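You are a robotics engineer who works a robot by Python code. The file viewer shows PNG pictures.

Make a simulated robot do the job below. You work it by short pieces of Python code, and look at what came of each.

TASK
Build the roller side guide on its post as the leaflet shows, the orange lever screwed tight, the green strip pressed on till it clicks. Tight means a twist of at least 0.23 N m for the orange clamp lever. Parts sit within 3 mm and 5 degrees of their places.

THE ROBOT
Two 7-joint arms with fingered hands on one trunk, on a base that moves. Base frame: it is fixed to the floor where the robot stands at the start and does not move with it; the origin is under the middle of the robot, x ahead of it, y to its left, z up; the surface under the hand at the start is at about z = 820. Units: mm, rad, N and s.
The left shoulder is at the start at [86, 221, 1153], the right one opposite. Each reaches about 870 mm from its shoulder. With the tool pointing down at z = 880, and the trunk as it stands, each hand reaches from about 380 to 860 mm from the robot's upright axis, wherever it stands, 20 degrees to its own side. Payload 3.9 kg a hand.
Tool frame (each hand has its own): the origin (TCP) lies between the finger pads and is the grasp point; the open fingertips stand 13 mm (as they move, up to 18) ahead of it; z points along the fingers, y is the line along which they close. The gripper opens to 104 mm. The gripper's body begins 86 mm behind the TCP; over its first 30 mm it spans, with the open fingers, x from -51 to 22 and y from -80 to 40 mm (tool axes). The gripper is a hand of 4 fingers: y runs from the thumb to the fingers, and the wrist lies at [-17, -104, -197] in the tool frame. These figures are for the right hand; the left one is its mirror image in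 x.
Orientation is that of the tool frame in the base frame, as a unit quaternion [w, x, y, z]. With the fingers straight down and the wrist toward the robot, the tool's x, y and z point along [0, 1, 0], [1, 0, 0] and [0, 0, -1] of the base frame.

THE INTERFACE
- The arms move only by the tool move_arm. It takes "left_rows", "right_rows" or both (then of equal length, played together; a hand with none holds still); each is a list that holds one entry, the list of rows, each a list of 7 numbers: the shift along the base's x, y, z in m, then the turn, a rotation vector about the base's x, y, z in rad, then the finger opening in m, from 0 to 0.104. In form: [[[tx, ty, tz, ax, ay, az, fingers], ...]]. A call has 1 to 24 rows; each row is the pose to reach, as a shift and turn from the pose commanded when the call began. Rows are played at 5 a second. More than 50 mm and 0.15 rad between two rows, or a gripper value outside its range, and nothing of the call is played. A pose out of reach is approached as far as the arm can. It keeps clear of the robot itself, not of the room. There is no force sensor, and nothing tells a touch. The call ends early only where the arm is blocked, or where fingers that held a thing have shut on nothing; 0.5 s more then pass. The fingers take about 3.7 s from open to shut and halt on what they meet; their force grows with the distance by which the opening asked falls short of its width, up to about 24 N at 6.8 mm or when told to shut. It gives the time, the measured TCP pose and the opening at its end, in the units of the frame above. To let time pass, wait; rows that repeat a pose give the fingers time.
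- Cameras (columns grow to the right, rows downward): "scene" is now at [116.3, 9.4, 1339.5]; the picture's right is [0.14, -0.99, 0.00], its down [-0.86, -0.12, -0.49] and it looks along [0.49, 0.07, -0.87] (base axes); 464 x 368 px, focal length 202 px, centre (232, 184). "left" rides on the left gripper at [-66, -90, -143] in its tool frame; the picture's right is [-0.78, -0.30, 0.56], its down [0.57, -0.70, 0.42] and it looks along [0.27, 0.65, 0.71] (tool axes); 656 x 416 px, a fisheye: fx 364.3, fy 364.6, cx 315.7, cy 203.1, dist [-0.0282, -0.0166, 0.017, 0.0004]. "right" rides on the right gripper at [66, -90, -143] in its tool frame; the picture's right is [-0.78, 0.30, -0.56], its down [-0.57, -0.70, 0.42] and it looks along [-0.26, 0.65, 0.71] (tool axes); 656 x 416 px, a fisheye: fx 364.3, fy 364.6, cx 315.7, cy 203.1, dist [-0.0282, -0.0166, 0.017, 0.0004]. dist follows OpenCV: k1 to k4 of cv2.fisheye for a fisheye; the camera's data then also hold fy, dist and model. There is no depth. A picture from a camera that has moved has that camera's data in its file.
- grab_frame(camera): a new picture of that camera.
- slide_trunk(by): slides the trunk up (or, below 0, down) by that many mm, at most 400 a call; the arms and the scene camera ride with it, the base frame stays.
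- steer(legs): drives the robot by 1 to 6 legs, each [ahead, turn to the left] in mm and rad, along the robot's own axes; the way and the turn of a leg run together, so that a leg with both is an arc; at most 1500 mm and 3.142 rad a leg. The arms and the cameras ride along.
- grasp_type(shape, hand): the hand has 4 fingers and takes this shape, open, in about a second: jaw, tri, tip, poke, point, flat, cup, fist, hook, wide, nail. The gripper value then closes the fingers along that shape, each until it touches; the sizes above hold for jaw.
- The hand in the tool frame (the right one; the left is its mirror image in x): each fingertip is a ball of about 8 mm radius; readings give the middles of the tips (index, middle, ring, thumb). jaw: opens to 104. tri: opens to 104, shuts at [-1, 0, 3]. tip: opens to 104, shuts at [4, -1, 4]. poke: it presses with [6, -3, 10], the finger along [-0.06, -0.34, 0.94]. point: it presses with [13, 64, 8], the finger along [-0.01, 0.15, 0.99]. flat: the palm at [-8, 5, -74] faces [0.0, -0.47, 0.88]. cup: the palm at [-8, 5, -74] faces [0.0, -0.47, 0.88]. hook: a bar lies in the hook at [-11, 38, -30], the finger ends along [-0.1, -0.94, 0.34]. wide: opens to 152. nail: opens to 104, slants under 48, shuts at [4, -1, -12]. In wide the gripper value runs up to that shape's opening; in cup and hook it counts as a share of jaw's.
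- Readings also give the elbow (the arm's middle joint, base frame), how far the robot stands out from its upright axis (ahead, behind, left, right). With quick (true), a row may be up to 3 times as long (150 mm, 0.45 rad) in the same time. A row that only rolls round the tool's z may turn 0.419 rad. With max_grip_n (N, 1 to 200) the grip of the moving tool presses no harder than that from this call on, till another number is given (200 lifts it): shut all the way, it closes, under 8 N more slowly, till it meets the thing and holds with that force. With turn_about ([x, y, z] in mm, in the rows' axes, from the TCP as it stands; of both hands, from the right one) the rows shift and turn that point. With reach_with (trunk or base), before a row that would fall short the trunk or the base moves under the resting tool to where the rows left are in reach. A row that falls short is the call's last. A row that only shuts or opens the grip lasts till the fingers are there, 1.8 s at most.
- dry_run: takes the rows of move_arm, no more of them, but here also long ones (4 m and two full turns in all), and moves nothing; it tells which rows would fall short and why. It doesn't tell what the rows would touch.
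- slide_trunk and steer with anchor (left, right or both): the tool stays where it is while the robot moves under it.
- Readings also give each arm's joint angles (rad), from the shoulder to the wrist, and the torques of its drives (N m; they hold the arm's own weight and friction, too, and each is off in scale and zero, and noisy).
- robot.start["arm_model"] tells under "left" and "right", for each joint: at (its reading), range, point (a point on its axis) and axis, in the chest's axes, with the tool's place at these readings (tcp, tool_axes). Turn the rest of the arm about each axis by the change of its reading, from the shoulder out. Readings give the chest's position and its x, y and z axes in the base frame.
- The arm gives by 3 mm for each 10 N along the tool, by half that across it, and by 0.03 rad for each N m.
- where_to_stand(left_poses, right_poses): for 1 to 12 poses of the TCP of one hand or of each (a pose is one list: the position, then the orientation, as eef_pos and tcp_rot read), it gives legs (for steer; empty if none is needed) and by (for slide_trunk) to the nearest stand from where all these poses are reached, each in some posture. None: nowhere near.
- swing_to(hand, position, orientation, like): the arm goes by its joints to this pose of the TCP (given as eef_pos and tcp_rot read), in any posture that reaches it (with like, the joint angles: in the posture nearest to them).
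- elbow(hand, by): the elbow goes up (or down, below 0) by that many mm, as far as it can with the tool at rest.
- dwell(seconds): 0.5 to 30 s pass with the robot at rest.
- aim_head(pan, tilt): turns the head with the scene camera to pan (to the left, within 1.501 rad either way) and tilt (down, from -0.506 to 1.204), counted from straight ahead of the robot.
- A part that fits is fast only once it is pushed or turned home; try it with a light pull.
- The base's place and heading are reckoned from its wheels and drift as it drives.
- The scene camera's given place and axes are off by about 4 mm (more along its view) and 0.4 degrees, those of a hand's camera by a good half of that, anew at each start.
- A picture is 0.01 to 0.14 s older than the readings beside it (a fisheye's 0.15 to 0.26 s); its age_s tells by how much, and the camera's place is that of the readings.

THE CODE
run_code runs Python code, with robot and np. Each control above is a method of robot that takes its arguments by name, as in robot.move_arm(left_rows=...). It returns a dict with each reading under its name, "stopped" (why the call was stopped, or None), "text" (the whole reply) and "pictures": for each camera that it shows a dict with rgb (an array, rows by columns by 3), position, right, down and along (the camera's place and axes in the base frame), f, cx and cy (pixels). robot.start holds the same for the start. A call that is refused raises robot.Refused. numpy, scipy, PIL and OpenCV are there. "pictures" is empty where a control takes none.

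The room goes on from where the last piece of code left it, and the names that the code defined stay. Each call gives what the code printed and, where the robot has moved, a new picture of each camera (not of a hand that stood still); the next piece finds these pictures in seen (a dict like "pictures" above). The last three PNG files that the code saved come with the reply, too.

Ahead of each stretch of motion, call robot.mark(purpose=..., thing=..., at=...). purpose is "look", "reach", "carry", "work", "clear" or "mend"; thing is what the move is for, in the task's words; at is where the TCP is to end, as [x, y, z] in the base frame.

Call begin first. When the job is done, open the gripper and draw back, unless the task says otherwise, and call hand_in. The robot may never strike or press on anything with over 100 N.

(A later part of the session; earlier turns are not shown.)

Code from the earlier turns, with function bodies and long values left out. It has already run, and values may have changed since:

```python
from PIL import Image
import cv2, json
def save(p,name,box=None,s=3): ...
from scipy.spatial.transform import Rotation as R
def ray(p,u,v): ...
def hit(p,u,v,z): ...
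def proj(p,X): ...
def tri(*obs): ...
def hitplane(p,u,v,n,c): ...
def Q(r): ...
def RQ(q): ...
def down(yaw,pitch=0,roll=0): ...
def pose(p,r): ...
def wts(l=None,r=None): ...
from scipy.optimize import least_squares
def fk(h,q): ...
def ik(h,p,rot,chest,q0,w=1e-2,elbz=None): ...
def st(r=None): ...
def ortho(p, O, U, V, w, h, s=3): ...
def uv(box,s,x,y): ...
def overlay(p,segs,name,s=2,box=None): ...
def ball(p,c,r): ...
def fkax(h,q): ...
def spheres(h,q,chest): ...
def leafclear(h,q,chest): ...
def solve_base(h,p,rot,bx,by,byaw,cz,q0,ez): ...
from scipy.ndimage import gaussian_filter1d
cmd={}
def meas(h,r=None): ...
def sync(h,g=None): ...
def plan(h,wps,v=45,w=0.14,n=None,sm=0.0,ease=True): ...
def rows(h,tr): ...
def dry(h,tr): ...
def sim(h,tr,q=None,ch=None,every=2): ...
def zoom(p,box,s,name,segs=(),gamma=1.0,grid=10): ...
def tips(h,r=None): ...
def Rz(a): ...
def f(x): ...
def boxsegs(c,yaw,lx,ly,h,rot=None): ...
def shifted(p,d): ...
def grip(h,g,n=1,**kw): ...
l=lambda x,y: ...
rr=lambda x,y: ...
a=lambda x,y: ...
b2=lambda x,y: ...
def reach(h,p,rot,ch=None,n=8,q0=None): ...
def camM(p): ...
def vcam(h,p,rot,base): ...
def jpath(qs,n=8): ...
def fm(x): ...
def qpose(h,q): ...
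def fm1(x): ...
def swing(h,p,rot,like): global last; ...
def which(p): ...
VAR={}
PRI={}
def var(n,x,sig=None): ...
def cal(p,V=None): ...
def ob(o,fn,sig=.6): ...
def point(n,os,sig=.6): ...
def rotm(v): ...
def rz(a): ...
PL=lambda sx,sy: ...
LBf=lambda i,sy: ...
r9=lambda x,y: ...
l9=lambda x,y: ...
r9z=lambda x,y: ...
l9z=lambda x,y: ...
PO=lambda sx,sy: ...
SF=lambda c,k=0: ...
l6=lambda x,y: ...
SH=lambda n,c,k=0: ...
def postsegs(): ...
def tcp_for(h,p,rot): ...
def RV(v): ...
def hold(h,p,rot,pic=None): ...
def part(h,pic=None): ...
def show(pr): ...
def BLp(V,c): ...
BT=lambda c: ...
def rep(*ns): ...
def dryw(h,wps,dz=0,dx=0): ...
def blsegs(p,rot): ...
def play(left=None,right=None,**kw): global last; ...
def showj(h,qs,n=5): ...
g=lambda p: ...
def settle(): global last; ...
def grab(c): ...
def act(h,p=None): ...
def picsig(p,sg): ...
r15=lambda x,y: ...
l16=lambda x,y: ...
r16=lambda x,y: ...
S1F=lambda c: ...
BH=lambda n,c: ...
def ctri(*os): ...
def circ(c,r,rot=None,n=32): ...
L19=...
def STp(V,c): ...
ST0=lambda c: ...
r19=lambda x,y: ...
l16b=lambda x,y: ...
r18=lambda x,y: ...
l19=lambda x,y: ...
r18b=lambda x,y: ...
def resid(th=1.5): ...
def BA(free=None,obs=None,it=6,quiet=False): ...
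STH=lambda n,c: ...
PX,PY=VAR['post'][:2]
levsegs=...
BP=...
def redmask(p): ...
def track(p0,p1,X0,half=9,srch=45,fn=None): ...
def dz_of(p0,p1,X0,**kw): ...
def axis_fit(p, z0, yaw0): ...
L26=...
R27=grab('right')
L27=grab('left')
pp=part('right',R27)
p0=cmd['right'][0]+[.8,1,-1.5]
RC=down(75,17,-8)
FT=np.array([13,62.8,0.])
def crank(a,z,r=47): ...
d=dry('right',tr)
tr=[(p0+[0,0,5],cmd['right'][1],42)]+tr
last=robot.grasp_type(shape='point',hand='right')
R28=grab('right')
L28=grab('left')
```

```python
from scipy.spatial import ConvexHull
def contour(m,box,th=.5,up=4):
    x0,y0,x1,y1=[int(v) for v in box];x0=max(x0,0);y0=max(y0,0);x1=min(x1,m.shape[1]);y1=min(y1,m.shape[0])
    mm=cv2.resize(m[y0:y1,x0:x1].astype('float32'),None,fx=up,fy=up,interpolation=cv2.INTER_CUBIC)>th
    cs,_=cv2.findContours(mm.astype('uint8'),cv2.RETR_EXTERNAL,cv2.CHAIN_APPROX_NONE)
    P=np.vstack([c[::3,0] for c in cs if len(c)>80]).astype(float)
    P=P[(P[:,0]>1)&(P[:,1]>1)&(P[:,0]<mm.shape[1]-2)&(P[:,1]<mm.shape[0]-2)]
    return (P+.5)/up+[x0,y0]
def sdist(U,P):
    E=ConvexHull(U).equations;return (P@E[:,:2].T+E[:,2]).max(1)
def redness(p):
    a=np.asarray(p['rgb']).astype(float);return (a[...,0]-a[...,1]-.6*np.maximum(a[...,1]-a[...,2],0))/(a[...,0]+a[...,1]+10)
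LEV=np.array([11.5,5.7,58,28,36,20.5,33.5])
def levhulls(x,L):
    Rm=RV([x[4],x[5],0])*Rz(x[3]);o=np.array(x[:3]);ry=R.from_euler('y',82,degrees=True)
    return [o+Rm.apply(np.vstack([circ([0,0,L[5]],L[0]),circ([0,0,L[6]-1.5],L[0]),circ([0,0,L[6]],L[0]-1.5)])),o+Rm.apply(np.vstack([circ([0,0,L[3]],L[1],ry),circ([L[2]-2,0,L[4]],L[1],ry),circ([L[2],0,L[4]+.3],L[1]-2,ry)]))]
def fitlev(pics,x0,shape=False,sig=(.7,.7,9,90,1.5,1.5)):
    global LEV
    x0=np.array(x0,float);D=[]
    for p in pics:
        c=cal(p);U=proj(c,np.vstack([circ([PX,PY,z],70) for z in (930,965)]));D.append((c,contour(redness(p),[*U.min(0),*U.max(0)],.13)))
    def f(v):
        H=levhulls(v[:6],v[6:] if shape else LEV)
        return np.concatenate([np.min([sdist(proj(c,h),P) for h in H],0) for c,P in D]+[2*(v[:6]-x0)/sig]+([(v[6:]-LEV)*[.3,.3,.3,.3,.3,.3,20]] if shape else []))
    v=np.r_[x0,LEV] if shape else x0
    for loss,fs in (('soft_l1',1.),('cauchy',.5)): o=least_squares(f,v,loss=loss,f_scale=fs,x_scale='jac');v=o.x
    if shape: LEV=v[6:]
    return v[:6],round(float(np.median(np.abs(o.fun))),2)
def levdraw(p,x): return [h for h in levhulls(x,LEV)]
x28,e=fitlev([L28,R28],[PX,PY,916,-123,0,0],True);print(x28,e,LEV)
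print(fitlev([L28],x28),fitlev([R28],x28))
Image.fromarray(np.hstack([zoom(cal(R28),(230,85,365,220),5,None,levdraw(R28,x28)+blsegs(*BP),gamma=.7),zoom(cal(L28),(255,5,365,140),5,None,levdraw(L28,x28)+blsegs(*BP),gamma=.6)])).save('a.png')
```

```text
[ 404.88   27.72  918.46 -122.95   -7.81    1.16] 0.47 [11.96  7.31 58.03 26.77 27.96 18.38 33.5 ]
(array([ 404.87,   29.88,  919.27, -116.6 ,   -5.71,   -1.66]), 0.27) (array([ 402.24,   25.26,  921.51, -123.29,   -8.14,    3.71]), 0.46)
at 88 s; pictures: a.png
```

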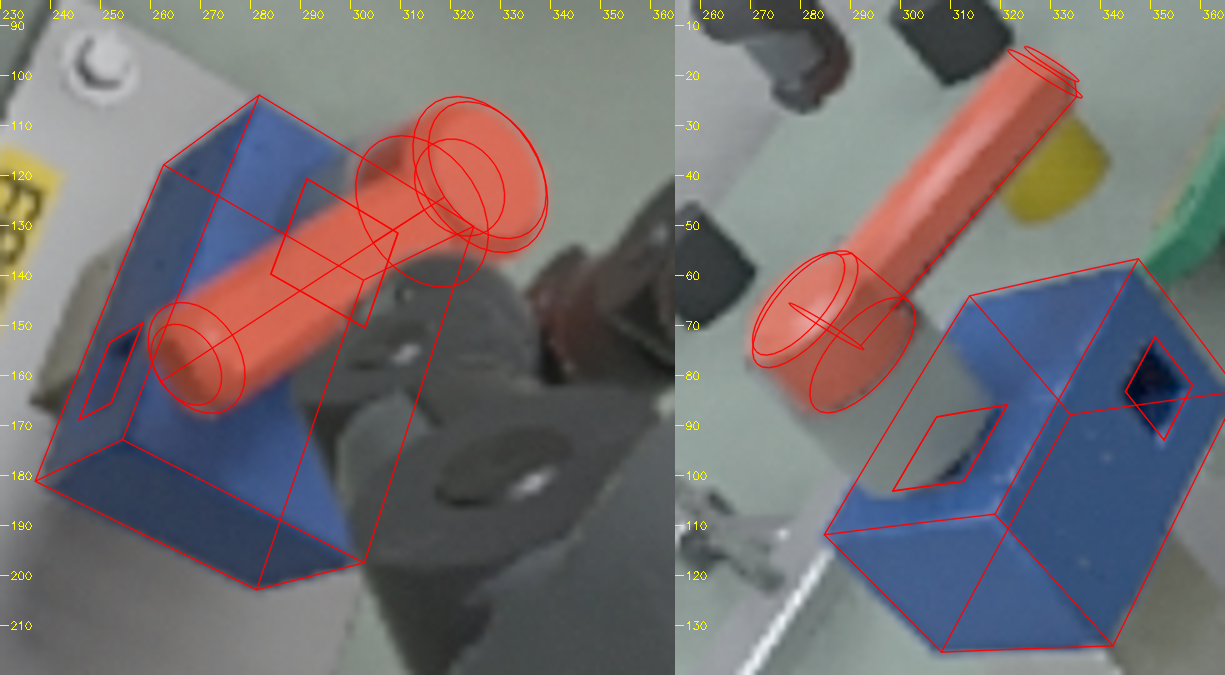

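```python
FT=np.array([12.7,65.2,-.4])
def fixed(p,ref):
    c=cal(ref);c['rgb']=p['rgb'];c['cam']='none';return c
VAR['none']=np.zeros(6);PRI['none']=(np.zeros(6),np.ones(6)*1e-3)
LV=[fixed(L28,L19)]
robot.mark(purpose='work',thing='orange clamp lever',at=crank(-255,945)[0].tolist())
ang=-88;CZ=945.5
def wrench(h,tq,tq0,X):
    q=last[h+'_joint angles'];pts=fk(h,q)[2]+np.array(last['chest position']);ax=fkax(h,q)
    J=np.cross(ax,X-pts);w=1/np.array([.7,.7,.4,.4,.1,.08,.06]);return -np.linalg.lstsq(J*w[:,None],(np.array(tq)-tq0)*w,rcond=None)[0]
CR=[]
def crank_to(a,step=20,pre=()):
    global ang
    n=int(np.ceil(abs(a-ang)/step));A=list(np.linspace(ang,a,n+1)[1:])
    if n>2: A=A[:-1]+[A[-1]+(A[-2]-A[-1])*.3,A[-1]]
    tr=list(pre)+[(*crank(x,CZ),cmd['right'][2]) for x in A];d=dry('right',tr)
    if not d.startswith('every'): print(d);return
    play(right=tr);ang=a;settle()
    Rp=grab('right');LV.append(fixed(grab('left'),L19));t,r_=act('right',Rp);ft=t+r_.apply(last['right_fingertips'][0])
    CR.append((a,last,Rp))
    print('finger angle',np.degrees(np.arctan2(ft[1]-PY,ft[0]-PX)).round(1),'r',np.hypot(ft[0]-PX,ft[1]-PY).round(1),'tip',last['right_fingertips'][0],'tq',last['right_joint torques'])
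    return Rp
cmd['right'][2]=0
R29=crank_to(-255,pre=[(*crank(-88,960),0),(*crank(-88,CZ),0),(*crank(-96,CZ),0)])
LEV=np.array([11.8,6.8,58,27,35,20.5,33.5])
x28,e=fitlev([LV[0]],[PX,PY,916,-123,0,0],True,sig=(.5,.5,9,.5,.01,.01));print(x28,e,LEV)
x29,e=fitlev([LV[1]],[PX,PY,915,-273,0,0],sig=(.5,.5,9,10,.01,.01));print(x29,e)
Image.fromarray(np.hstack([zoom(p,(220,5,365,140),4,None,levdraw(p,x)+blsegs(*BP),gamma=.6) for p,x in zip(LV,(x28,x29))])).save('a.png')
```

```text
right at [389.24  13.38 966.07] err [0.37 0.36 0.2 ] read err [0.83 0.88 1.23] [-0.11  0.02 -0.04] gap 0.1 t 91.5 q [0.681, 0.672, -1.243, 2.169, 0.658, -1.314, 0.159]
finger angle 106.4 r 45.1 tip [12.7, 62.4, -0.5] tq [11.39, 0.84, 6.46, 5.6, -1.05, 0.32, 0.0]
[ 404.82   30.54  918.95 -122.99    0.     -0.  ] 0.11 [12.25  6.92 57.04 25.81 34.05 17.52 33.5 ]
[ 412.83   26.07  914.21 -273.74   -0.      0.  ] 0.4
at 92 s; pictures: scene, right, a.png
```

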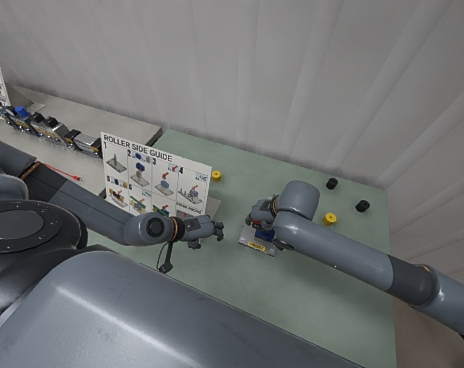

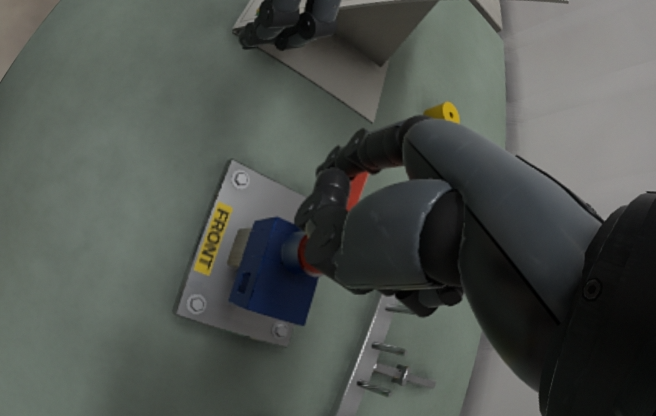

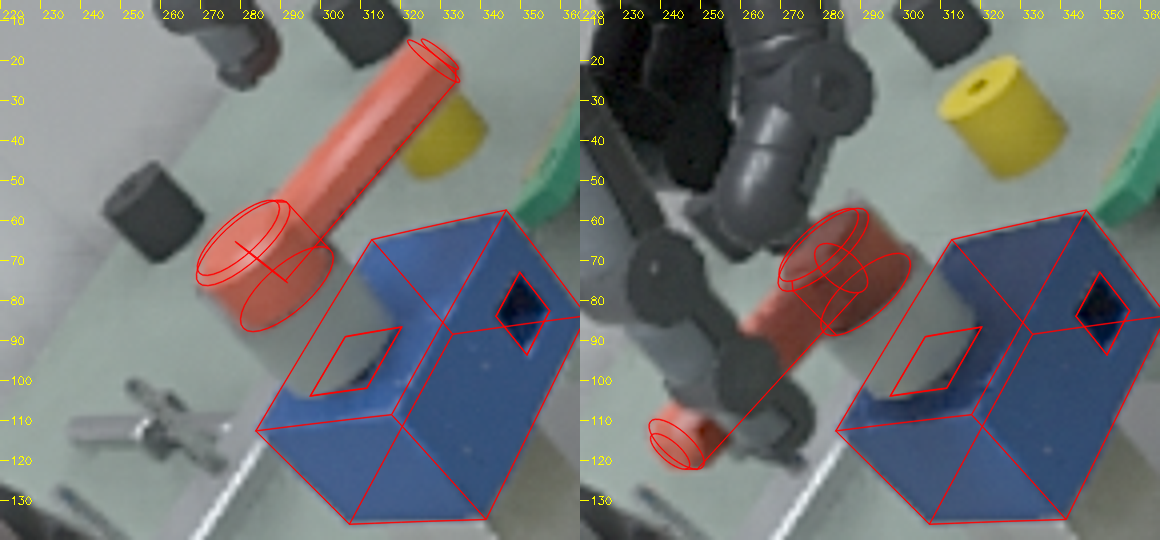

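```python
def cmpl(ps,z=(916,916,916)):
    Image.fromarray(np.hstack([zoom(p,(262,48,326,112),10,None,[circ([PX,PY,zz],13.7)[::1],circ([PX,PY,zz+35],12.2)],gamma=.6) for p,zz in zip(ps,z)])).save('a.png')
cmpl(LV)
Image.fromarray(np.hstack([zoom(p,(262,48,326,112),10,None,gamma=.6) for p in LV])).save('b.png')
zoom(cal(R29),(225,205,335,335),8,'c.png',[circ([PX,PY,916],13.7),circ([PX,PY,936],13.7)]+blsegs(*BP),gamma=.6)
```

```text
at 92 s; pictures: a.png, b.png, c.png
```

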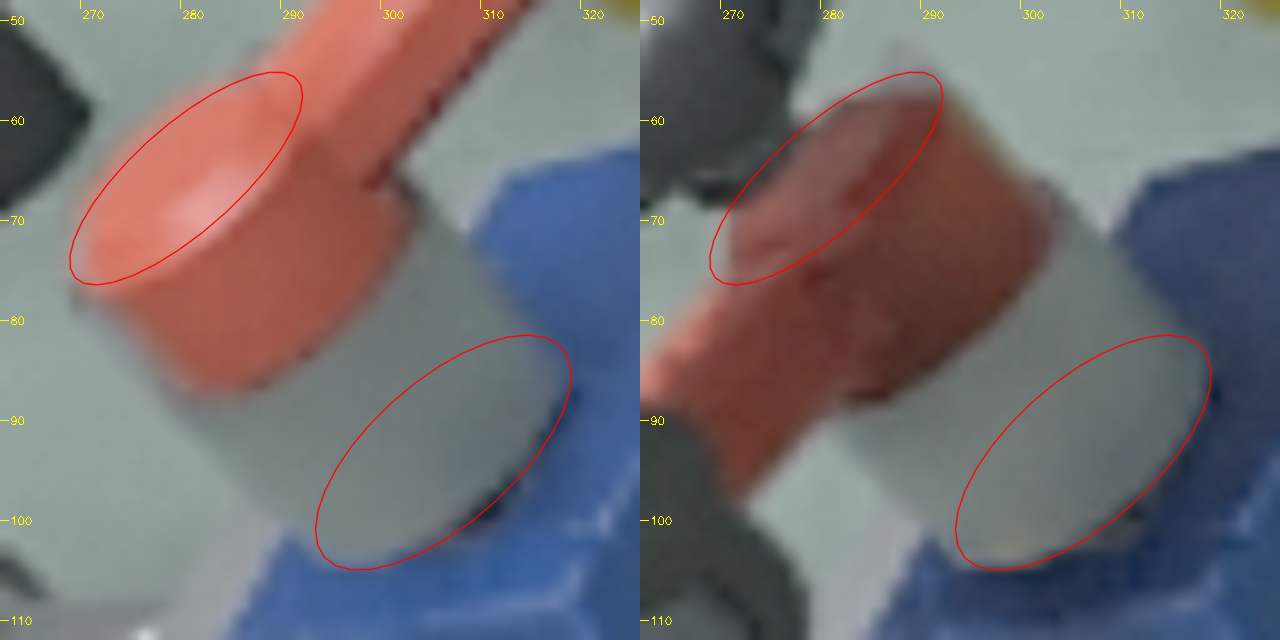

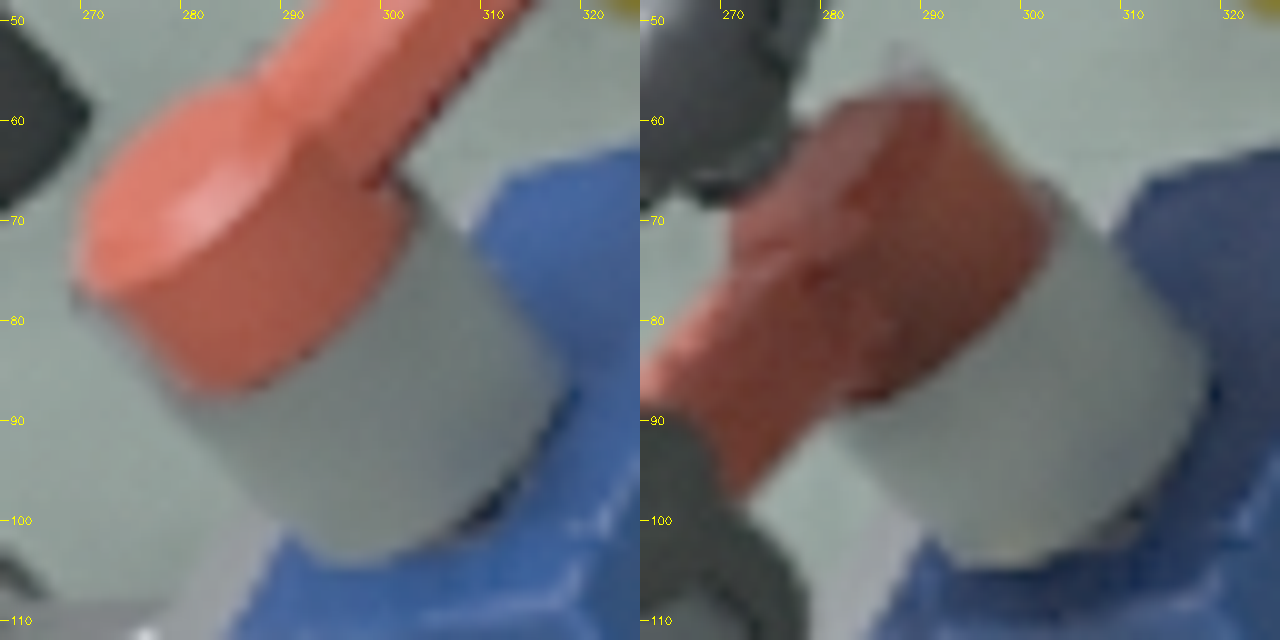

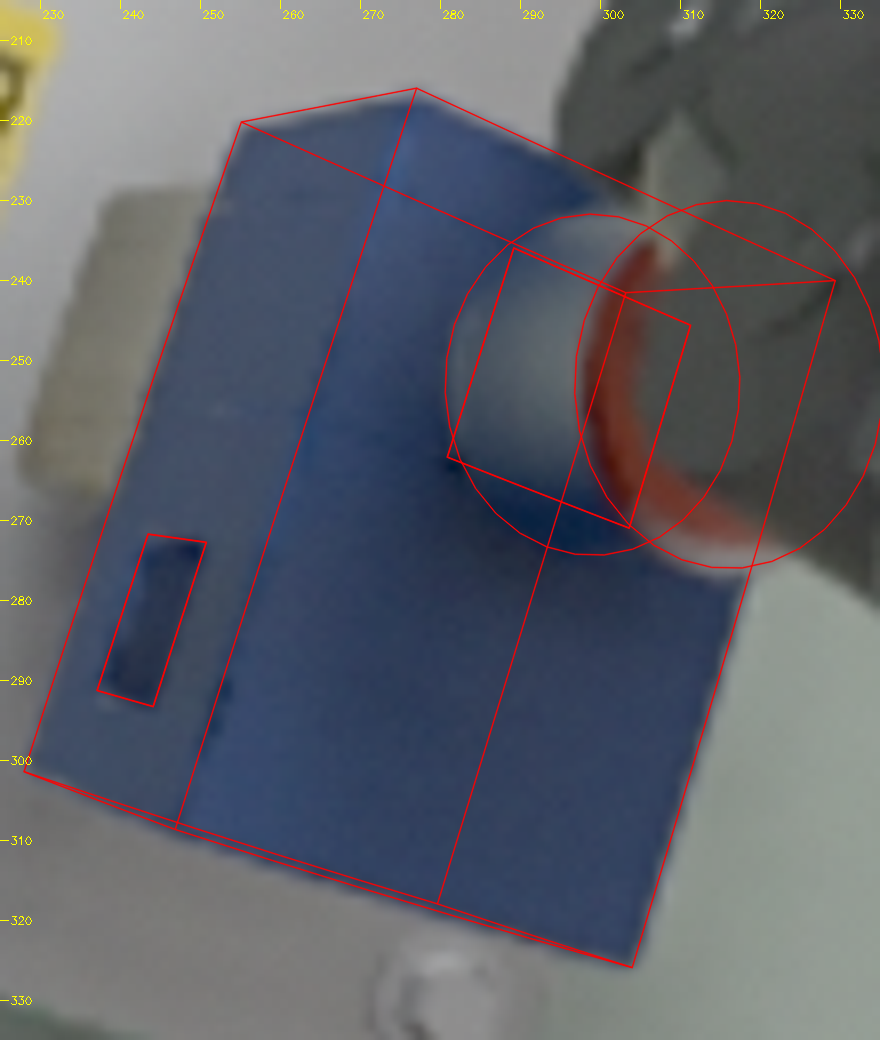

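```python
FT=np.array([12.7,62.6,-.4])
robot.mark(purpose='work',thing='orange clamp lever',at=crank(-463,945)[0].tolist())
R30=crank_to(-463)
Image.fromarray(np.hstack([zoom(p,(262,8,340,112),8,None,[circ([PX,PY,916],13.7),circ([PX,PY,912.4],13.7)],gamma=.6) for p in (LV[0],LV[-1])])).save('a.png')
x30,e=fitlev([LV[-1]],x28-[0,0,1.5,360,0,0],sig=(.05,.05,9,10,.01,.01));print(x30,e,x28)
```

```text
right at [391.36 -76.18 964.21] err [ 0.26 -0.4  -0.9 ] read err [ 0.7  -0.33 -1.11] [-0.04 -0.09 -0.14] gap 95.9 t 94.8 q [0.567, 0.969, -1.154, 2.314, 0.724, -1.194, 0.038]
finger angle -103.4 r 47.8 tip [13.5, 62.1, -0.2] tq [11.11, 2.68, 6.09, 5.07, -0.81, 0.31, -0.06]
[ 404.82   30.54  917.65 -485.32    0.     -0.  ] 0.15 [ 404.82   30.54  918.95 -122.99    0.     -0.  ]
at 95 s; pictures: scene, right, a.png
```

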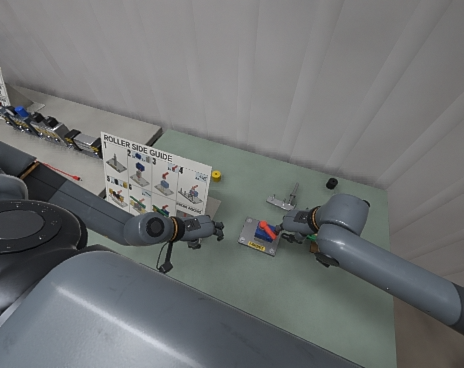

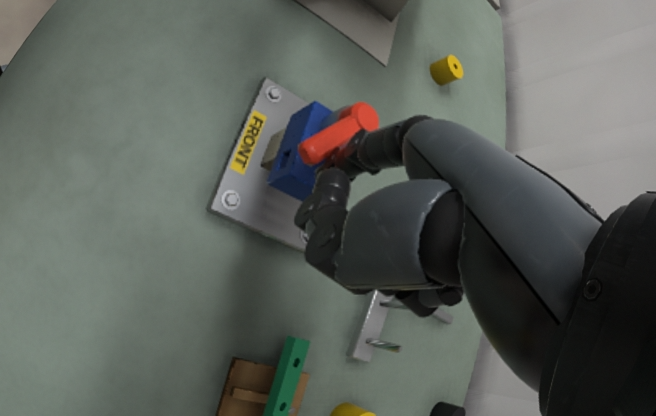

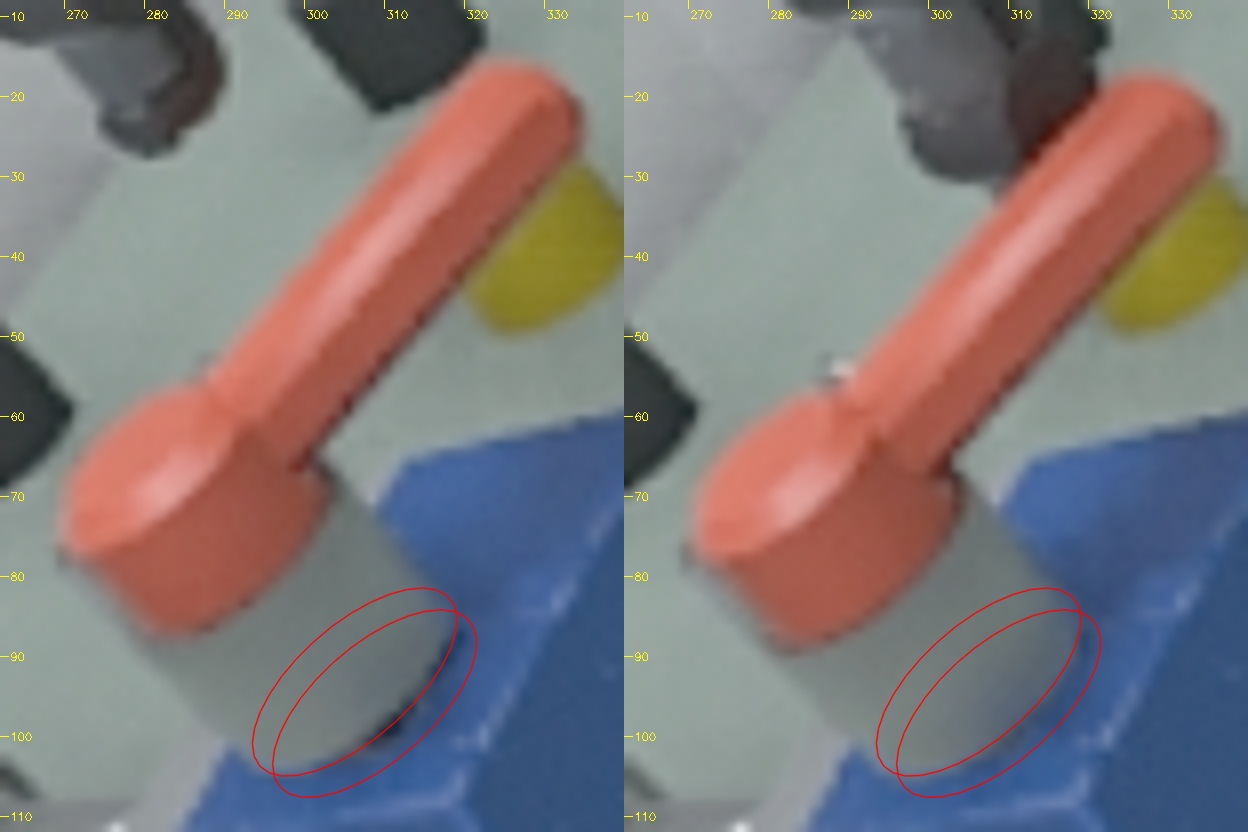

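```python
TQ0=np.array([11.25,1.8,6.3,5.3,-.93,.32,-.03])
def arc(a,step=15,r=44):
    global ang
    n=int(np.ceil(abs(a-ang)/step));ok=play(right=[(*crank(x,CZ,r),0) for x in np.linspace(ang,a,n+1)[1:]]);ang=a
    ft=tips('right')[0];dq=np.array(last['right_joint torques'])-TQ0;F=wrench('right',last['right_joint torques'],TQ0,ft)*1000
    fa=np.degrees(np.arctan2(ft[1]-PY,ft[0]-PX));lag=(fa-a+180)%360-180
    print('   a',a,'lag',lag.round(1),'tip',last['right_fingertips'][0],'dq',dq,'F',F)
    return ok and np.abs(dq[4:]).max()<.5 and abs(lag)<5
robot.mark(purpose='work',thing='orange clamp lever',at=crank(-1060,944)[0].tolist())
CZ=944
for a,stp in [(-685,20),(-735,10),(-800,13),(-860,12),(-910,10),(-960,10),(-1010,10),(-1055,9),(-1090,9),(-1130,10)]:
    if not arc(a,stp): break
settle();R31=grab('right');LV.append(fixed(grab('left'),L19));print(last['right_joint torques'],last['right_fingertips'])
Image.fromarray(np.hstack([zoom(LV[-1],(215,0,375,160),4,None,[circ([PX,PY,912.4],13.7)],gamma=.6),zoom(cal(R31),(220,90,420,290),3.2,None,gamma=.6)])).save('a.png')
```

```text
right at [438.41  -5.14 963.89] err [ 0.69 -0.4   0.28] read err [ 1.38 -0.06  0.89] [-0.    0.03 -0.05] gap 0.0 t 98.1 q [0.707, 0.691, -1.168, 2.063, 0.761, -1.264, 0.037]
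   a -685 lag 1.1 tip [13.5, 64.7, 0.0] dq [ 1.42 -0.07  0.92 -0.21 -0.19 -0.01  0.  ] F [-0.42  0.81 -1.67]
right at [444.17 -42.   964.09] err [-0.01 -0.63  0.48] read err [ 0.42 -1.53 -0.21] [-0.01  0.01 -0.1 ] gap 96.0 t 99.6 q [0.67, 0.796, -1.127, 2.108, 0.801, -1.227, -0.021]
   a -735 lag -1.4 tip [13.0, 63.0, 0.0] dq [ 1.59  0.25  0.46 -0.67 -0.02 -0.14  0.03] F [-0.23  0.8  -0.5 ]
right at [409.65 -73.63 964.05] err [ 0.33 -0.32  0.44] read err [ 1.28 -0.39  0.69] [ 0.03 -0.09 -0.14] gap 96.0 t 101.1 q [0.574, 0.929, -1.115, 2.257, 0.759, -1.206, -0.007]
   a -800 lag 1.5 tip [13.0, 63.0, 0.0] dq [-0.56  1.78 -0.05 -0.32  0.26 -0.03 -0.06] F [ 0.53 -0.01  0.68]
right at [368.19 -58.71 964.19] err [ 0.22 -0.45  0.57] read err [-0.17 -0.44  0.19] [-0.03 -0.08 -0.09] gap 96.0 t 102.5 q [0.524, 0.913, -1.169, 2.351, 0.642, -1.255, 0.08]
   a -860 lag 0.3 tip [13.2, 62.0, -0.2] dq [-1.62  0.02 -0.82  0.55 -0.02  0.17  0.03] F [ 0.08 -1.05  0.83]
right at [358.08 -22.25 963.94] err [-0.26  0.09  0.33] read err [-0.64  0.44  1.49] [-0.1   0.04 -0.11] gap 0.0 t 104.0 q [0.571, 0.796, -1.236, 2.313, 0.59, -1.312, 0.154]
   a -910 lag -1.4 tip [12.9, 63.4, -0.6] dq [-0.48 -1.08 -0.6   0.54 -0.12  0.07  0.04] F [ 0.1 -0.3 -0.3]
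right at [380.11   8.77 964.51] err [0.43 0.65 0.89] read err [1.02 0.77 1.79] [-0.15  0.03 -0.  ] gap 0.0 t 105.4 q [0.639, 0.679, -1.232, 2.199, 0.627, -1.332, 0.152]
   a -960 lag -2.1 tip [12.9, 63.4, -0.6] dq [ 0.26 -1.17  0.24  0.53 -0.19  0.13  0.02] F [-0.08 -0.06 -1.4 ]
right at [416.45  11.09 964.7 ] err [-0.27 -0.28  1.09] read err [-0.12 -0.87  1.39] [-0.12 -0.02  0.07] gap 96.0 t 106.9 q [0.688, 0.653, -1.192, 2.098, 0.703, -1.3, 0.089]
   a -1010 lag 0.2 tip [12.9, 63.4, -0.6] dq [ 1.08 -0.59  0.81  0.09 -0.26  0.04 -0.01] F [-0.47  0.57 -1.78]
right at [441.09 -11.22 963.39] err [-0.46  0.16 -0.22] read err [-1.15  0.78 -1.21] [-0.09  0.02 -0.01] gap 96.0 t 108.3 q [0.693, 0.702, -1.15, 2.065, 0.764, -1.262, 0.016]
   a -1055 lag 3.3 tip [13.7, 63.2, -1.1] dq [ 1.46  0.15  0.98 -0.56 -0.01  0.01 -0.05] F [-0.16  0.56 -1.18]
right at [445.2  -38.25 964.45] err [ 0.19 -0.63  0.84] read err [ 0.39 -1.18  0.99] [-0.07 -0.01 -0.02] gap 96.0 t 109.5 q [0.665, 0.78, -1.119, 2.1, 0.796, -1.237, -0.026]
   a -1090 lag -2.1 tip [12.5, 62.2, -0.1] dq [ 1.18  0.87  0.93 -0.28  0.04 -0.11 -0.05] F [ 0.5   1.33 -1.96]
right at [430.22 -63.68 963.81] err [0.26 0.01 0.19] read err [0.64 0.39 0.39] [-0.01 -0.02 -0.19] gap 96.0 t 110.7 q [0.609, 0.871, -1.103, 2.182, 0.789, -1.216, -0.035]
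   a -1130 lag 0.8 tip [12.5, 62.2, -0.1] dq [ 0.2   1.75  0.35 -0.13  0.21 -0.13 -0.08] F [ 1.01  1.07 -1.09]
[12.21, 2.47, 6.55, 4.77, -0.8, 0.2, -0.05] [[12.5, 62.2, -0.1], [-10.5, -6.9, -55.2], [-29.9, -10.7, -61.1], [18.5, 29.9, -26.8]]
at 111 s; pictures: scene, right, a.png
```

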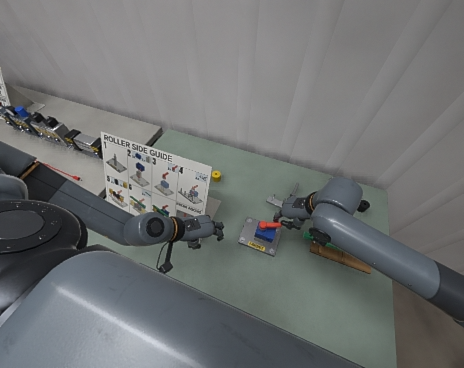

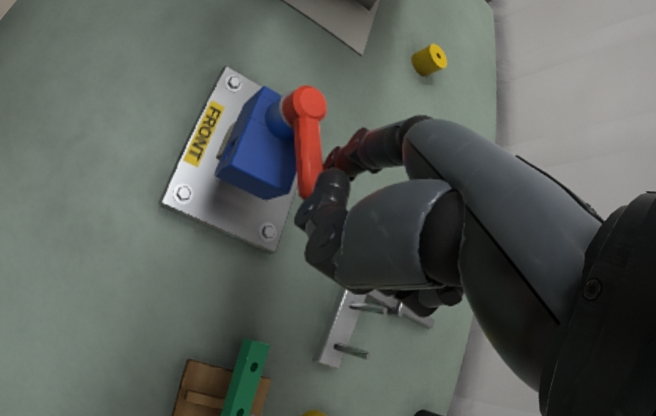

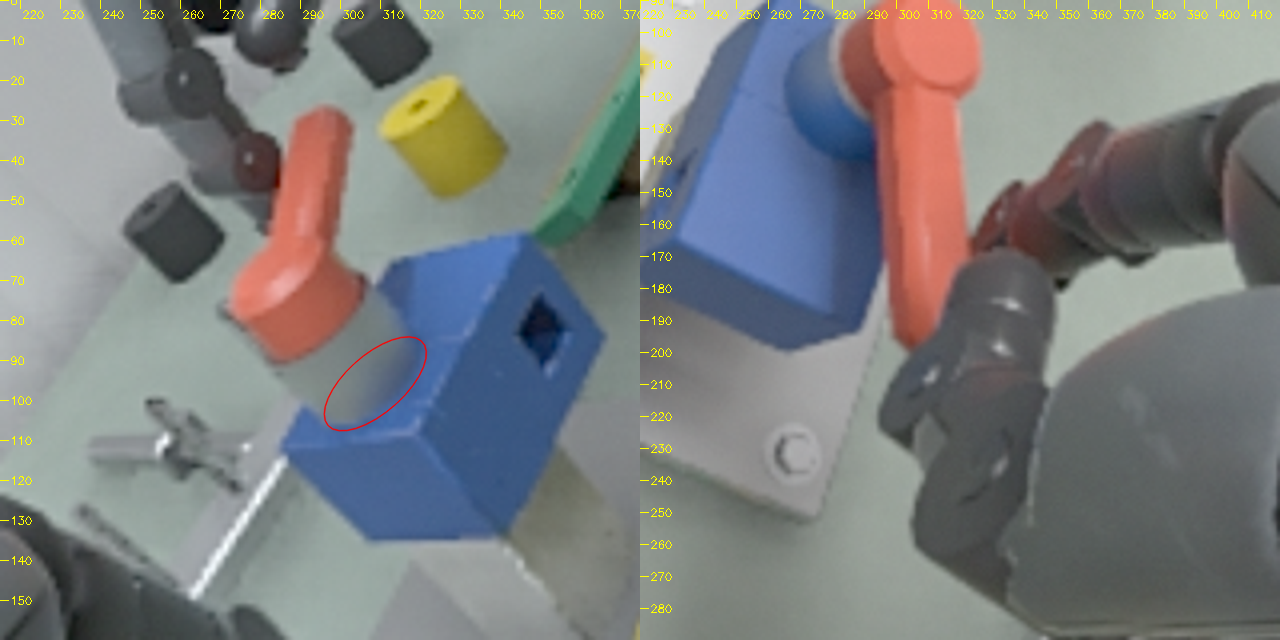

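```python
print(fitlev([LV[-1]],[*x28[:2],915.3,-72,0,0],sig=(.05,.05,9,10,.01,.01)))
robot.mark(purpose='work',thing='orange clamp lever',at=crank(-1260,944)[0].tolist())
for a in range(-1160,-1320,-30):
    if not arc(a,10): break
settle();R32=grab('right');LV.append(fixed(grab('left'),L19));print(last['right_joint torques'],last['right_fingertips'])
def lv():
    x,e=fitlev([LV[-1]],[*x28[:2],915,ang-20,0,0],sig=(.05,.05,2,10,.01,.01));print('lever',x,e)
    Image.fromarray(np.hstack([zoom(LV[-1],(215,0,375,160),4,None,[circ([PX,PY,912.4],13.7)]+levdraw(0,x)[1:],gamma=.6),zoom(cal(grab('right')),(220,90,420,290),3.2,None,gamma=.6)])).save('a.png')
lv()
```

```text
(array([404.82,  30.54, 915.37, -70.62,   0.  ,   0.  ]), 0.3)
right at [410.06 -73.98 963.2 ] err [ 0.74 -0.67 -0.41] read err [ 0.88  0.01 -1.21] [-0.09 -0.11 -0.04] gap 96.0 t 112.3 q [0.562, 0.922, -1.105, 2.253, 0.756, -1.215, -0.016]
   a -1160 lag 1.3 tip [12.8, 62.9, -1.0] dq [-0.04  1.22 -0.1  -0.21  0.27 -0.01  0.  ] F [ 0.57 -0.16  0.52]
right at [386.89 -71.84 962.8 ] err [ 0.26 -0.51 -0.82] read err [ 0.17 -0.27 -2.61] [-0.04 -0.02 -0.09] gap 96.0 t 113.4 q [0.525, 0.937, -1.126, 2.316, 0.698, -1.227, 0.024]
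   a -1190 lag 0.3 tip [12.9, 61.9, -0.1] dq [-1.18  1.34 -0.55  0.21  0.28  0.03 -0.02] F [ 0.87 -0.41  0.8 ]
right at [367.59 -57.85 963.58] err [-0.38  0.41 -0.03] read err [-1.07  0.76 -0.21] [-0.05 -0.05 -0.06] gap 96.0 t 114.5 q [0.511, 0.902, -1.162, 2.346, 0.635, -1.262, 0.075]
   a -1220 lag -2.4 tip [12.9, 62.9, -1.5] dq [-1.89  1.   -1.09  0.71  0.04 -0.01  0.05] F [ 0.64 -0.15  0.43]
right at [358.45 -37.62 963.34] err [ 0.11  0.   -0.27] read err [-0.24  0.42 -0.21] [-0.17 -0.14 -0.09] gap 0.1 t 115.6 q [0.524, 0.836, -1.197, 2.335, 0.593, -1.302, 0.113]
   a -1250 lag -0.5 tip [12.9, 62.7, -0.1] dq [-0.54 -0.99 -0.62  1.08  0.05  0.08  0.06] F [ 1.11  0.07 -1.39]
right at [360.67 -15.09 963.12] err [ 0.34 -0.16 -0.49] read err [ 0.37 -0.07 -1.21] [-0.15 -0.03 -0.03] gap 95.6 t 116.7 q [0.559, 0.756, -1.218, 2.288, 0.585, -1.333, 0.138]
   a -1280 lag 0.8 tip [13.2, 62.2, 0.2] dq [-1.3  -0.46 -0.45  0.88 -0.14  0.22 -0.02] F [ 0.23 -0.57 -0.76]
right at [373.52   3.87 964.03] err [0.13 0.15 0.42] read err [-0.39  0.27  0.59] [-0.16 -0.05  0.07] gap 95.6 t 117.8 q [0.6, 0.686, -1.218, 2.222, 0.606, -1.347, 0.14]
   a -1310 lag 1.1 tip [13.2, 62.2, 0.2] dq [-0.5  -1.03  0.03  0.6  -0.23  0.2   0.01] F [-0.28 -0.5  -0.93]
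[10.73, 0.87, 6.2, 5.95, -1.08, 0.44, -0.01] [[13.2, 62.6, 0.2], [-10.5, -6.9, -55.2], [-29.9, -10.7, -61.1], [18.5, 29.9, -26.8]]
lever [  404.82    30.55   914.57 -1329.47    -0.       0.  ] 0.79
at 118 s; pictures: scene, right, a.png
```

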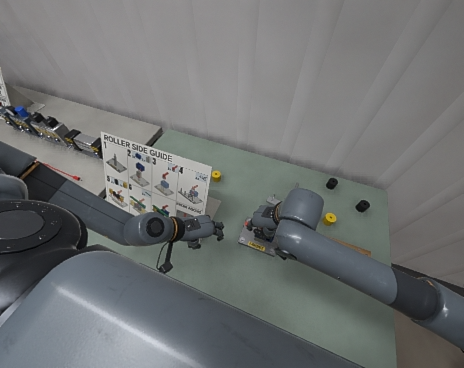

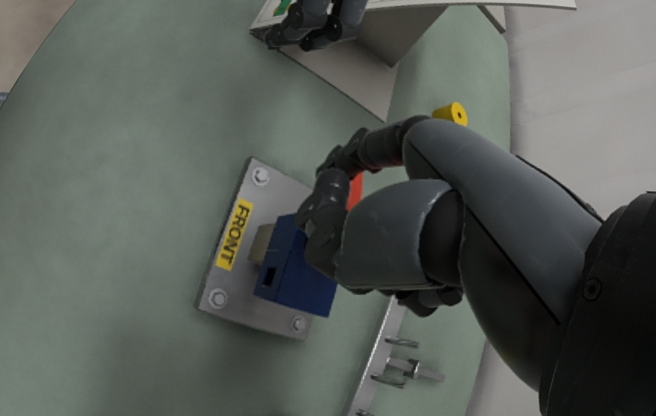

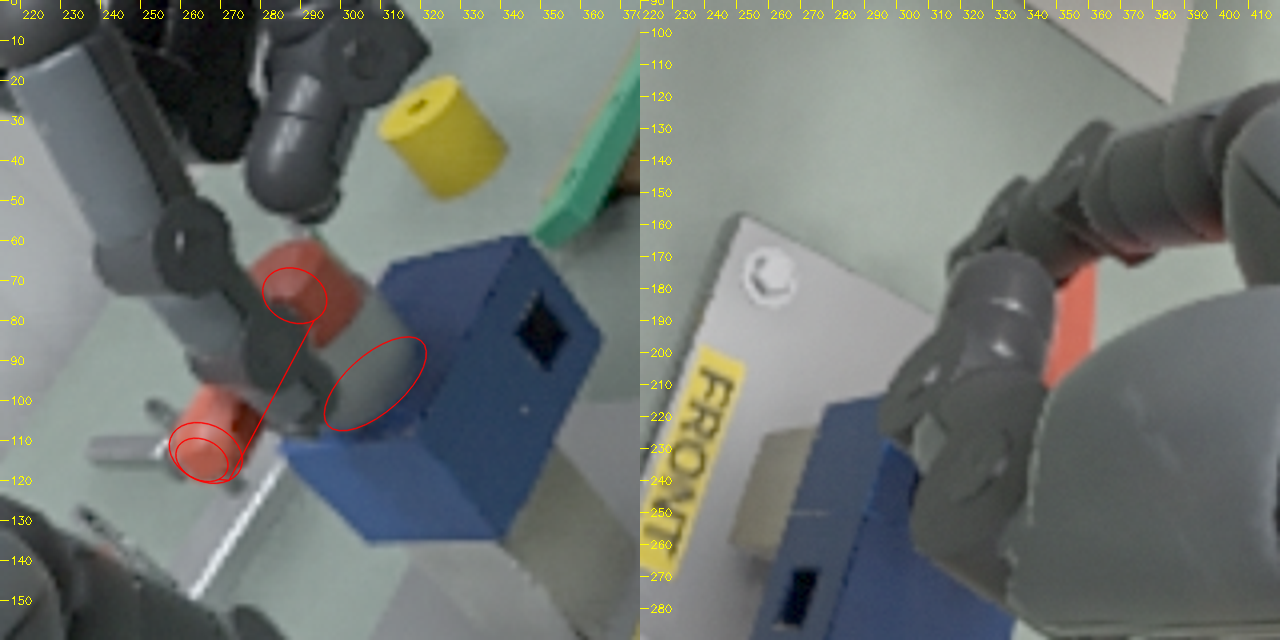

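```python
robot.mark(purpose='work',thing='orange clamp lever',at=crank(-1430,944)[0].tolist())
CZ=943.5
for a in (-1345,-1380,-1410,-1435,-1460,-1490,-1520,-1550):
    if not arc(a,12): break
settle();R33=grab('right');LV.append(fixed(grab('left'),L19));print(last['right_joint torques'],last['right_fingertips'])
lv()
```

```text
right at [397.86  13.48 963.57] err [ 0.02 -0.37  0.46] read err [-0.54 -0.05  0.29] [-0.12  0.06 -0.02] gap 0.0 t 119.3 q [0.644, 0.642, -1.197, 2.138, 0.651, -1.332, 0.108]
   a -1345 lag 1.4 tip [13.2, 62.6, 0.2] dq [ 0.76 -1.05  0.55  0.13 -0.12  0.12 -0.02] F [-0.17 -0.06 -1.16]
right at [423.97   7.73 962.82] err [ 0.3  -0.4  -0.29] read err [-0.98 -0.53 -1.61] [-0.14 -0.05  0.07] gap 95.9 t 120.3 q [0.67, 0.644, -1.164, 2.075, 0.707, -1.306, 0.054]
   a -1380 lag 2.3 tip [13.8, 62.6, -0.3] dq [ 1.23 -0.93  0.37  0.22 -0.23 -0.05  0.05] F [-0.26  0.75 -1.6 ]
right at [440.32  -7.99 963.46] err [ 0.54 -0.01  0.35] read err [0.82 0.18 0.39] [-0.07  0.05 -0.03] gap 95.9 t 121.3 q [0.675, 0.679, -1.133, 2.056, 0.752, -1.281, 0.005]
   a -1410 lag -0.0 tip [13.3, 62.6, 0.1] dq [ 2.32 -0.03  0.82 -0.46 -0.06 -0.07 -0.02] F [-0.08  0.99 -1.61]
right at [445.94 -25.39 963.88] err [0.43 0.76 0.76] read err [0.19 1.84 1.09] [-0.07 -0.01 -0.02] gap 0.3 t 122.3 q [0.66, 0.728, -1.11, 2.075, 0.775, -1.265, -0.026]
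   a -1435 lag 2.4 tip [13.3, 62.6, 0.1] dq [ 1.47  0.33  0.67 -0.45 -0.11 -0.23 -0.01] F [-0.01  1.59 -1.46]
right at [443.54 -44.73 963.21] err [0.52 0.3  0.1 ] read err [ 0.88  0.93 -0.21] [ 0.05 -0.11  0.03] gap 96.0 t 123.3 q [0.632, 0.785, -1.093, 2.11, 0.789, -1.246, -0.049]
   a -1460 lag 2.0 tip [12.8, 62.8, -1.0] dq [ 0.79  1.31  0.64 -0.65  0.03 -0.46 -0.07] F [ 0.74  2.56 -1.52]
right at [431.66 -61.92 963.77] err [1.7  1.77 0.66] read err [2.04 1.99 0.59] [ 0.1  -0.1  -0.42] gap 0.0 t 124.4 q [0.585, 0.852, -1.079, 2.176, 0.777, -1.232, -0.047]
   a -1490 lag 5.9 tip [12.9, 64.4, -0.1] dq [-1.65  3.22 -0.83 -0.25  0.59 -1.28 -0.17] F [ 4.17  5.41 -1.54]
[10.92, 3.92, 5.45, 4.81, -0.43, -0.88, -0.19] [[12.3, 63.8, -1.2], [-10.5, -6.9, -55.2], [-29.9, -10.7, -61.1], [18.5, 29.9, -26.8]]
lever [  404.82    29.64   914.1  -1503.74     0.       0.  ] 0.31
at 125 s; pictures: scene, right, a.png
```

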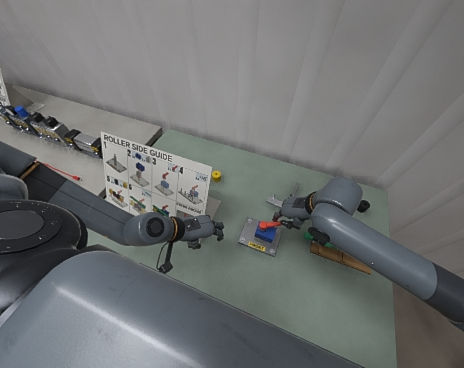

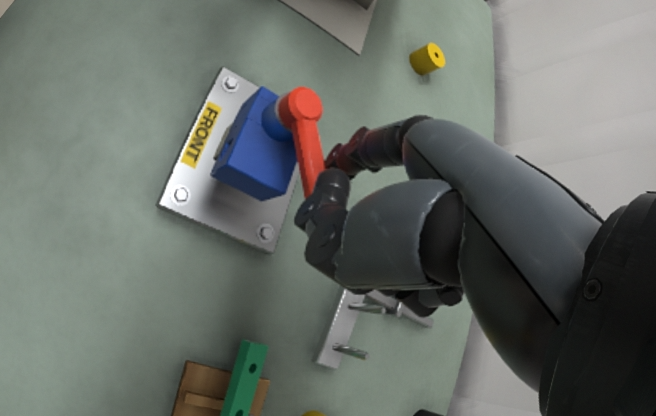

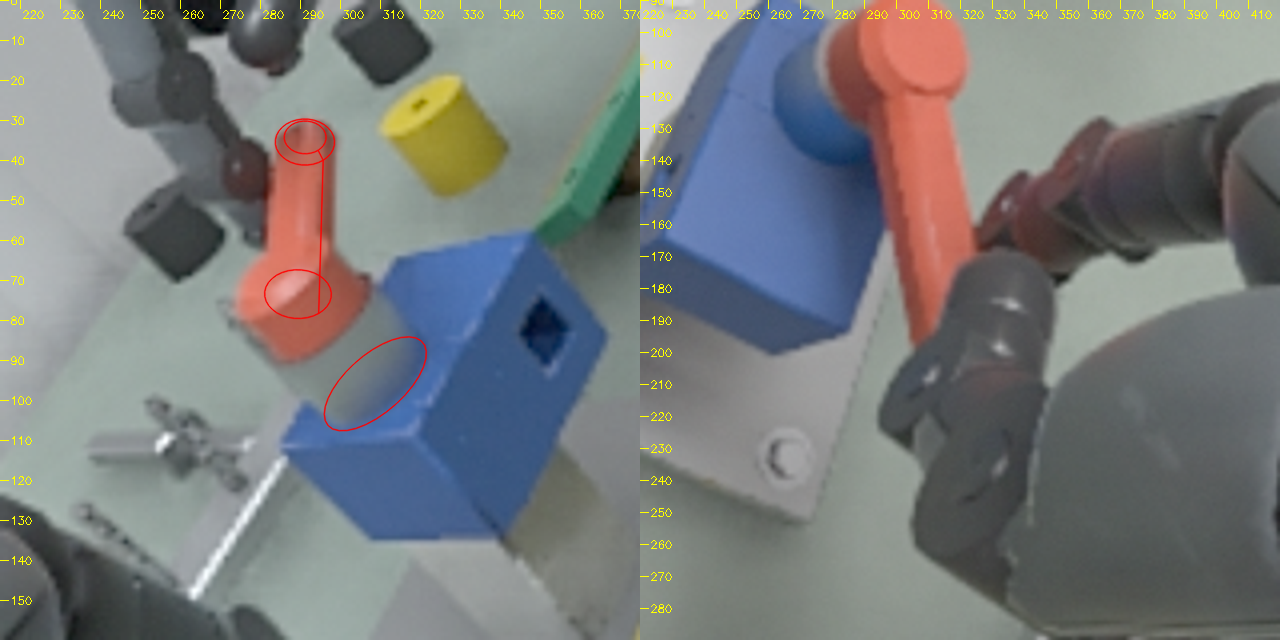

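```python
from scipy.ndimage import map_coordinates
def snap(p,edges,rng=2.5,n=9,feat=None,ming=0):
    # edges: list of (fnA,fnB); returns line observations found by the strongest colour step along the normal
    c=cal(p);img=feat(p) if feat else np.asarray(p['rgb']).astype(float)
    if img.ndim==2: img=img[...,None]
    out=[];ss=np.arange(-rng-1,rng+1.01,.25)
    for e in edges:
        fa,fb=e[:2];t0,t1=e[2:] if len(e)>2 else (.12,.88)
        for t in np.linspace(t0,t1,n):
            fn=(lambda fa,fb,t:lambda V:fa(V)*(1-t)+fb(V)*t)(fa,fb,t)
            X=fn(VAR);u,u2=proj(c,[X,X+(fb(VAR)-fa(VAR))*.01]);d=(u2-u)/np.linalg.norm(u2-u);nn=np.array([-d[1],d[0]])
            if not(4<u[0]<img.shape[1]-4 and 4<u[1]<img.shape[0]-4): continue
            pr=np.mean([[map_coordinates(img[...,k],((u+d*w+ss[:,None]*nn)-.5).T[::-1],order=1) for k in range(img.shape[2])] for w in (-1,0,1)],0)
            g=np.linalg.norm(gaussian_filter1d(pr,2.4,axis=1,order=1),axis=0);i=4+g[4:-4].argmax()
            if i in (4,len(g)-5) or g[i]<ming: continue
            o=ss[i]+.25*.5*(g[i-1]-g[i+1])/(g[i-1]-2*g[i]+g[i+1])
            out.append((p,fn,u+o*nn,np.array([nn/.5,[0,0]])))
    return out
def blue(p): a=np.asarray(p['rgb']).astype(float);return 100*(a[...,2]-a[...,0])/(a.sum(2)+20)
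def lum(p): return np.asarray(p['rgb']).astype(float)
def Bc(n,*c): return BH(n,c)
def block_edges_L(n):
    E=[((-1,-1,1),(-1,-1,0)),((-1,-1,0),(-1,1,0)),((-1,1,0),(1,1,0)),((1,1,0),(1,1,1)),((1,-1,1),(-1,-1,1))]
    return [(BH(n,a),BH(n,b)) for a,b in E]
def label_edges(): return [(LBf(*a),LBf(*b)) for a,b in [((0,-1),(0,1)),((0,1),(1,1)),((1,1),(1,-1)),((1,-1),(0,-1))]]
for i,p in enumerate(LV):
    var('bt',VAR['bs'],[1,1,.05,.03,.03,9])
    for k in range(2): BA(['bt'],snap(p,block_edges_L('bt')),it=3,quiet=True)
    print(i,VAR['bt'])
B2=(VAR['bt'][:3].copy(),RV(VAR['bt'][3:]))
Image.fromarray(np.hstack([zoom(p,(275,50,375,150),6,None,blsegs(*BP),gamma=.6) for p in (LV[0],LV[-1])])).save('a.png')
def reg(p,edges=None):
    n='pic%d'%id(p);var(n,np.zeros(3),.7)
    for k in range(2): BA([n],snap(p,edges or label_edges()),it=3,quiet=True)
    return VAR[n]
for p in (R31,R33):
    print(reg(p));var('bu',VAR['bs'],[1,1,.05,.03,.03,9])
    for k in range(3): BA(['bu'],snap(p,[(BH('bu',a),BH('bu',b)) for a,b in [((-1,-1,0),(-1,1,0)),((-1,-1,0),(1,-1,0)),((-1,1,0),(-1,1,1)),((-1,-1,1),(-1,1,1)),((-1,-1,1),(1,-1,1))]]),it=3,quiet=True)
    print(VAR['bu'])
Image.fromarray(np.hstack([zoom(cal(p),(175,80,305,210),5,None,blsegs(*BP),gamma=.8) for p in (R31,R33)])).save('b.png')
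```

```text
0 [405.01  30.46 877.38  -0.    -0.24   0.23]
1 [405.    30.47 877.38  -0.    -0.24   0.25]
2 [405.04  30.45 877.38  -0.    -0.24   0.21]
3 [404.74  30.21 877.39  -0.    -0.24  -0.07]
4 [405.04  30.59 877.38  -0.    -0.24   0.29]
5 [404.43  30.02 877.39  -0.01  -0.24  -1.07]
[1.78 0.22 0.96]
[406.08  30.61 877.4   -0.01  -0.23  -2.7 ]
[1.65 0.48 1.87]
[406.31  30.99 877.4   -0.02  -0.23  -2.59]
at 125 s; pictures: a.png, b.png
```

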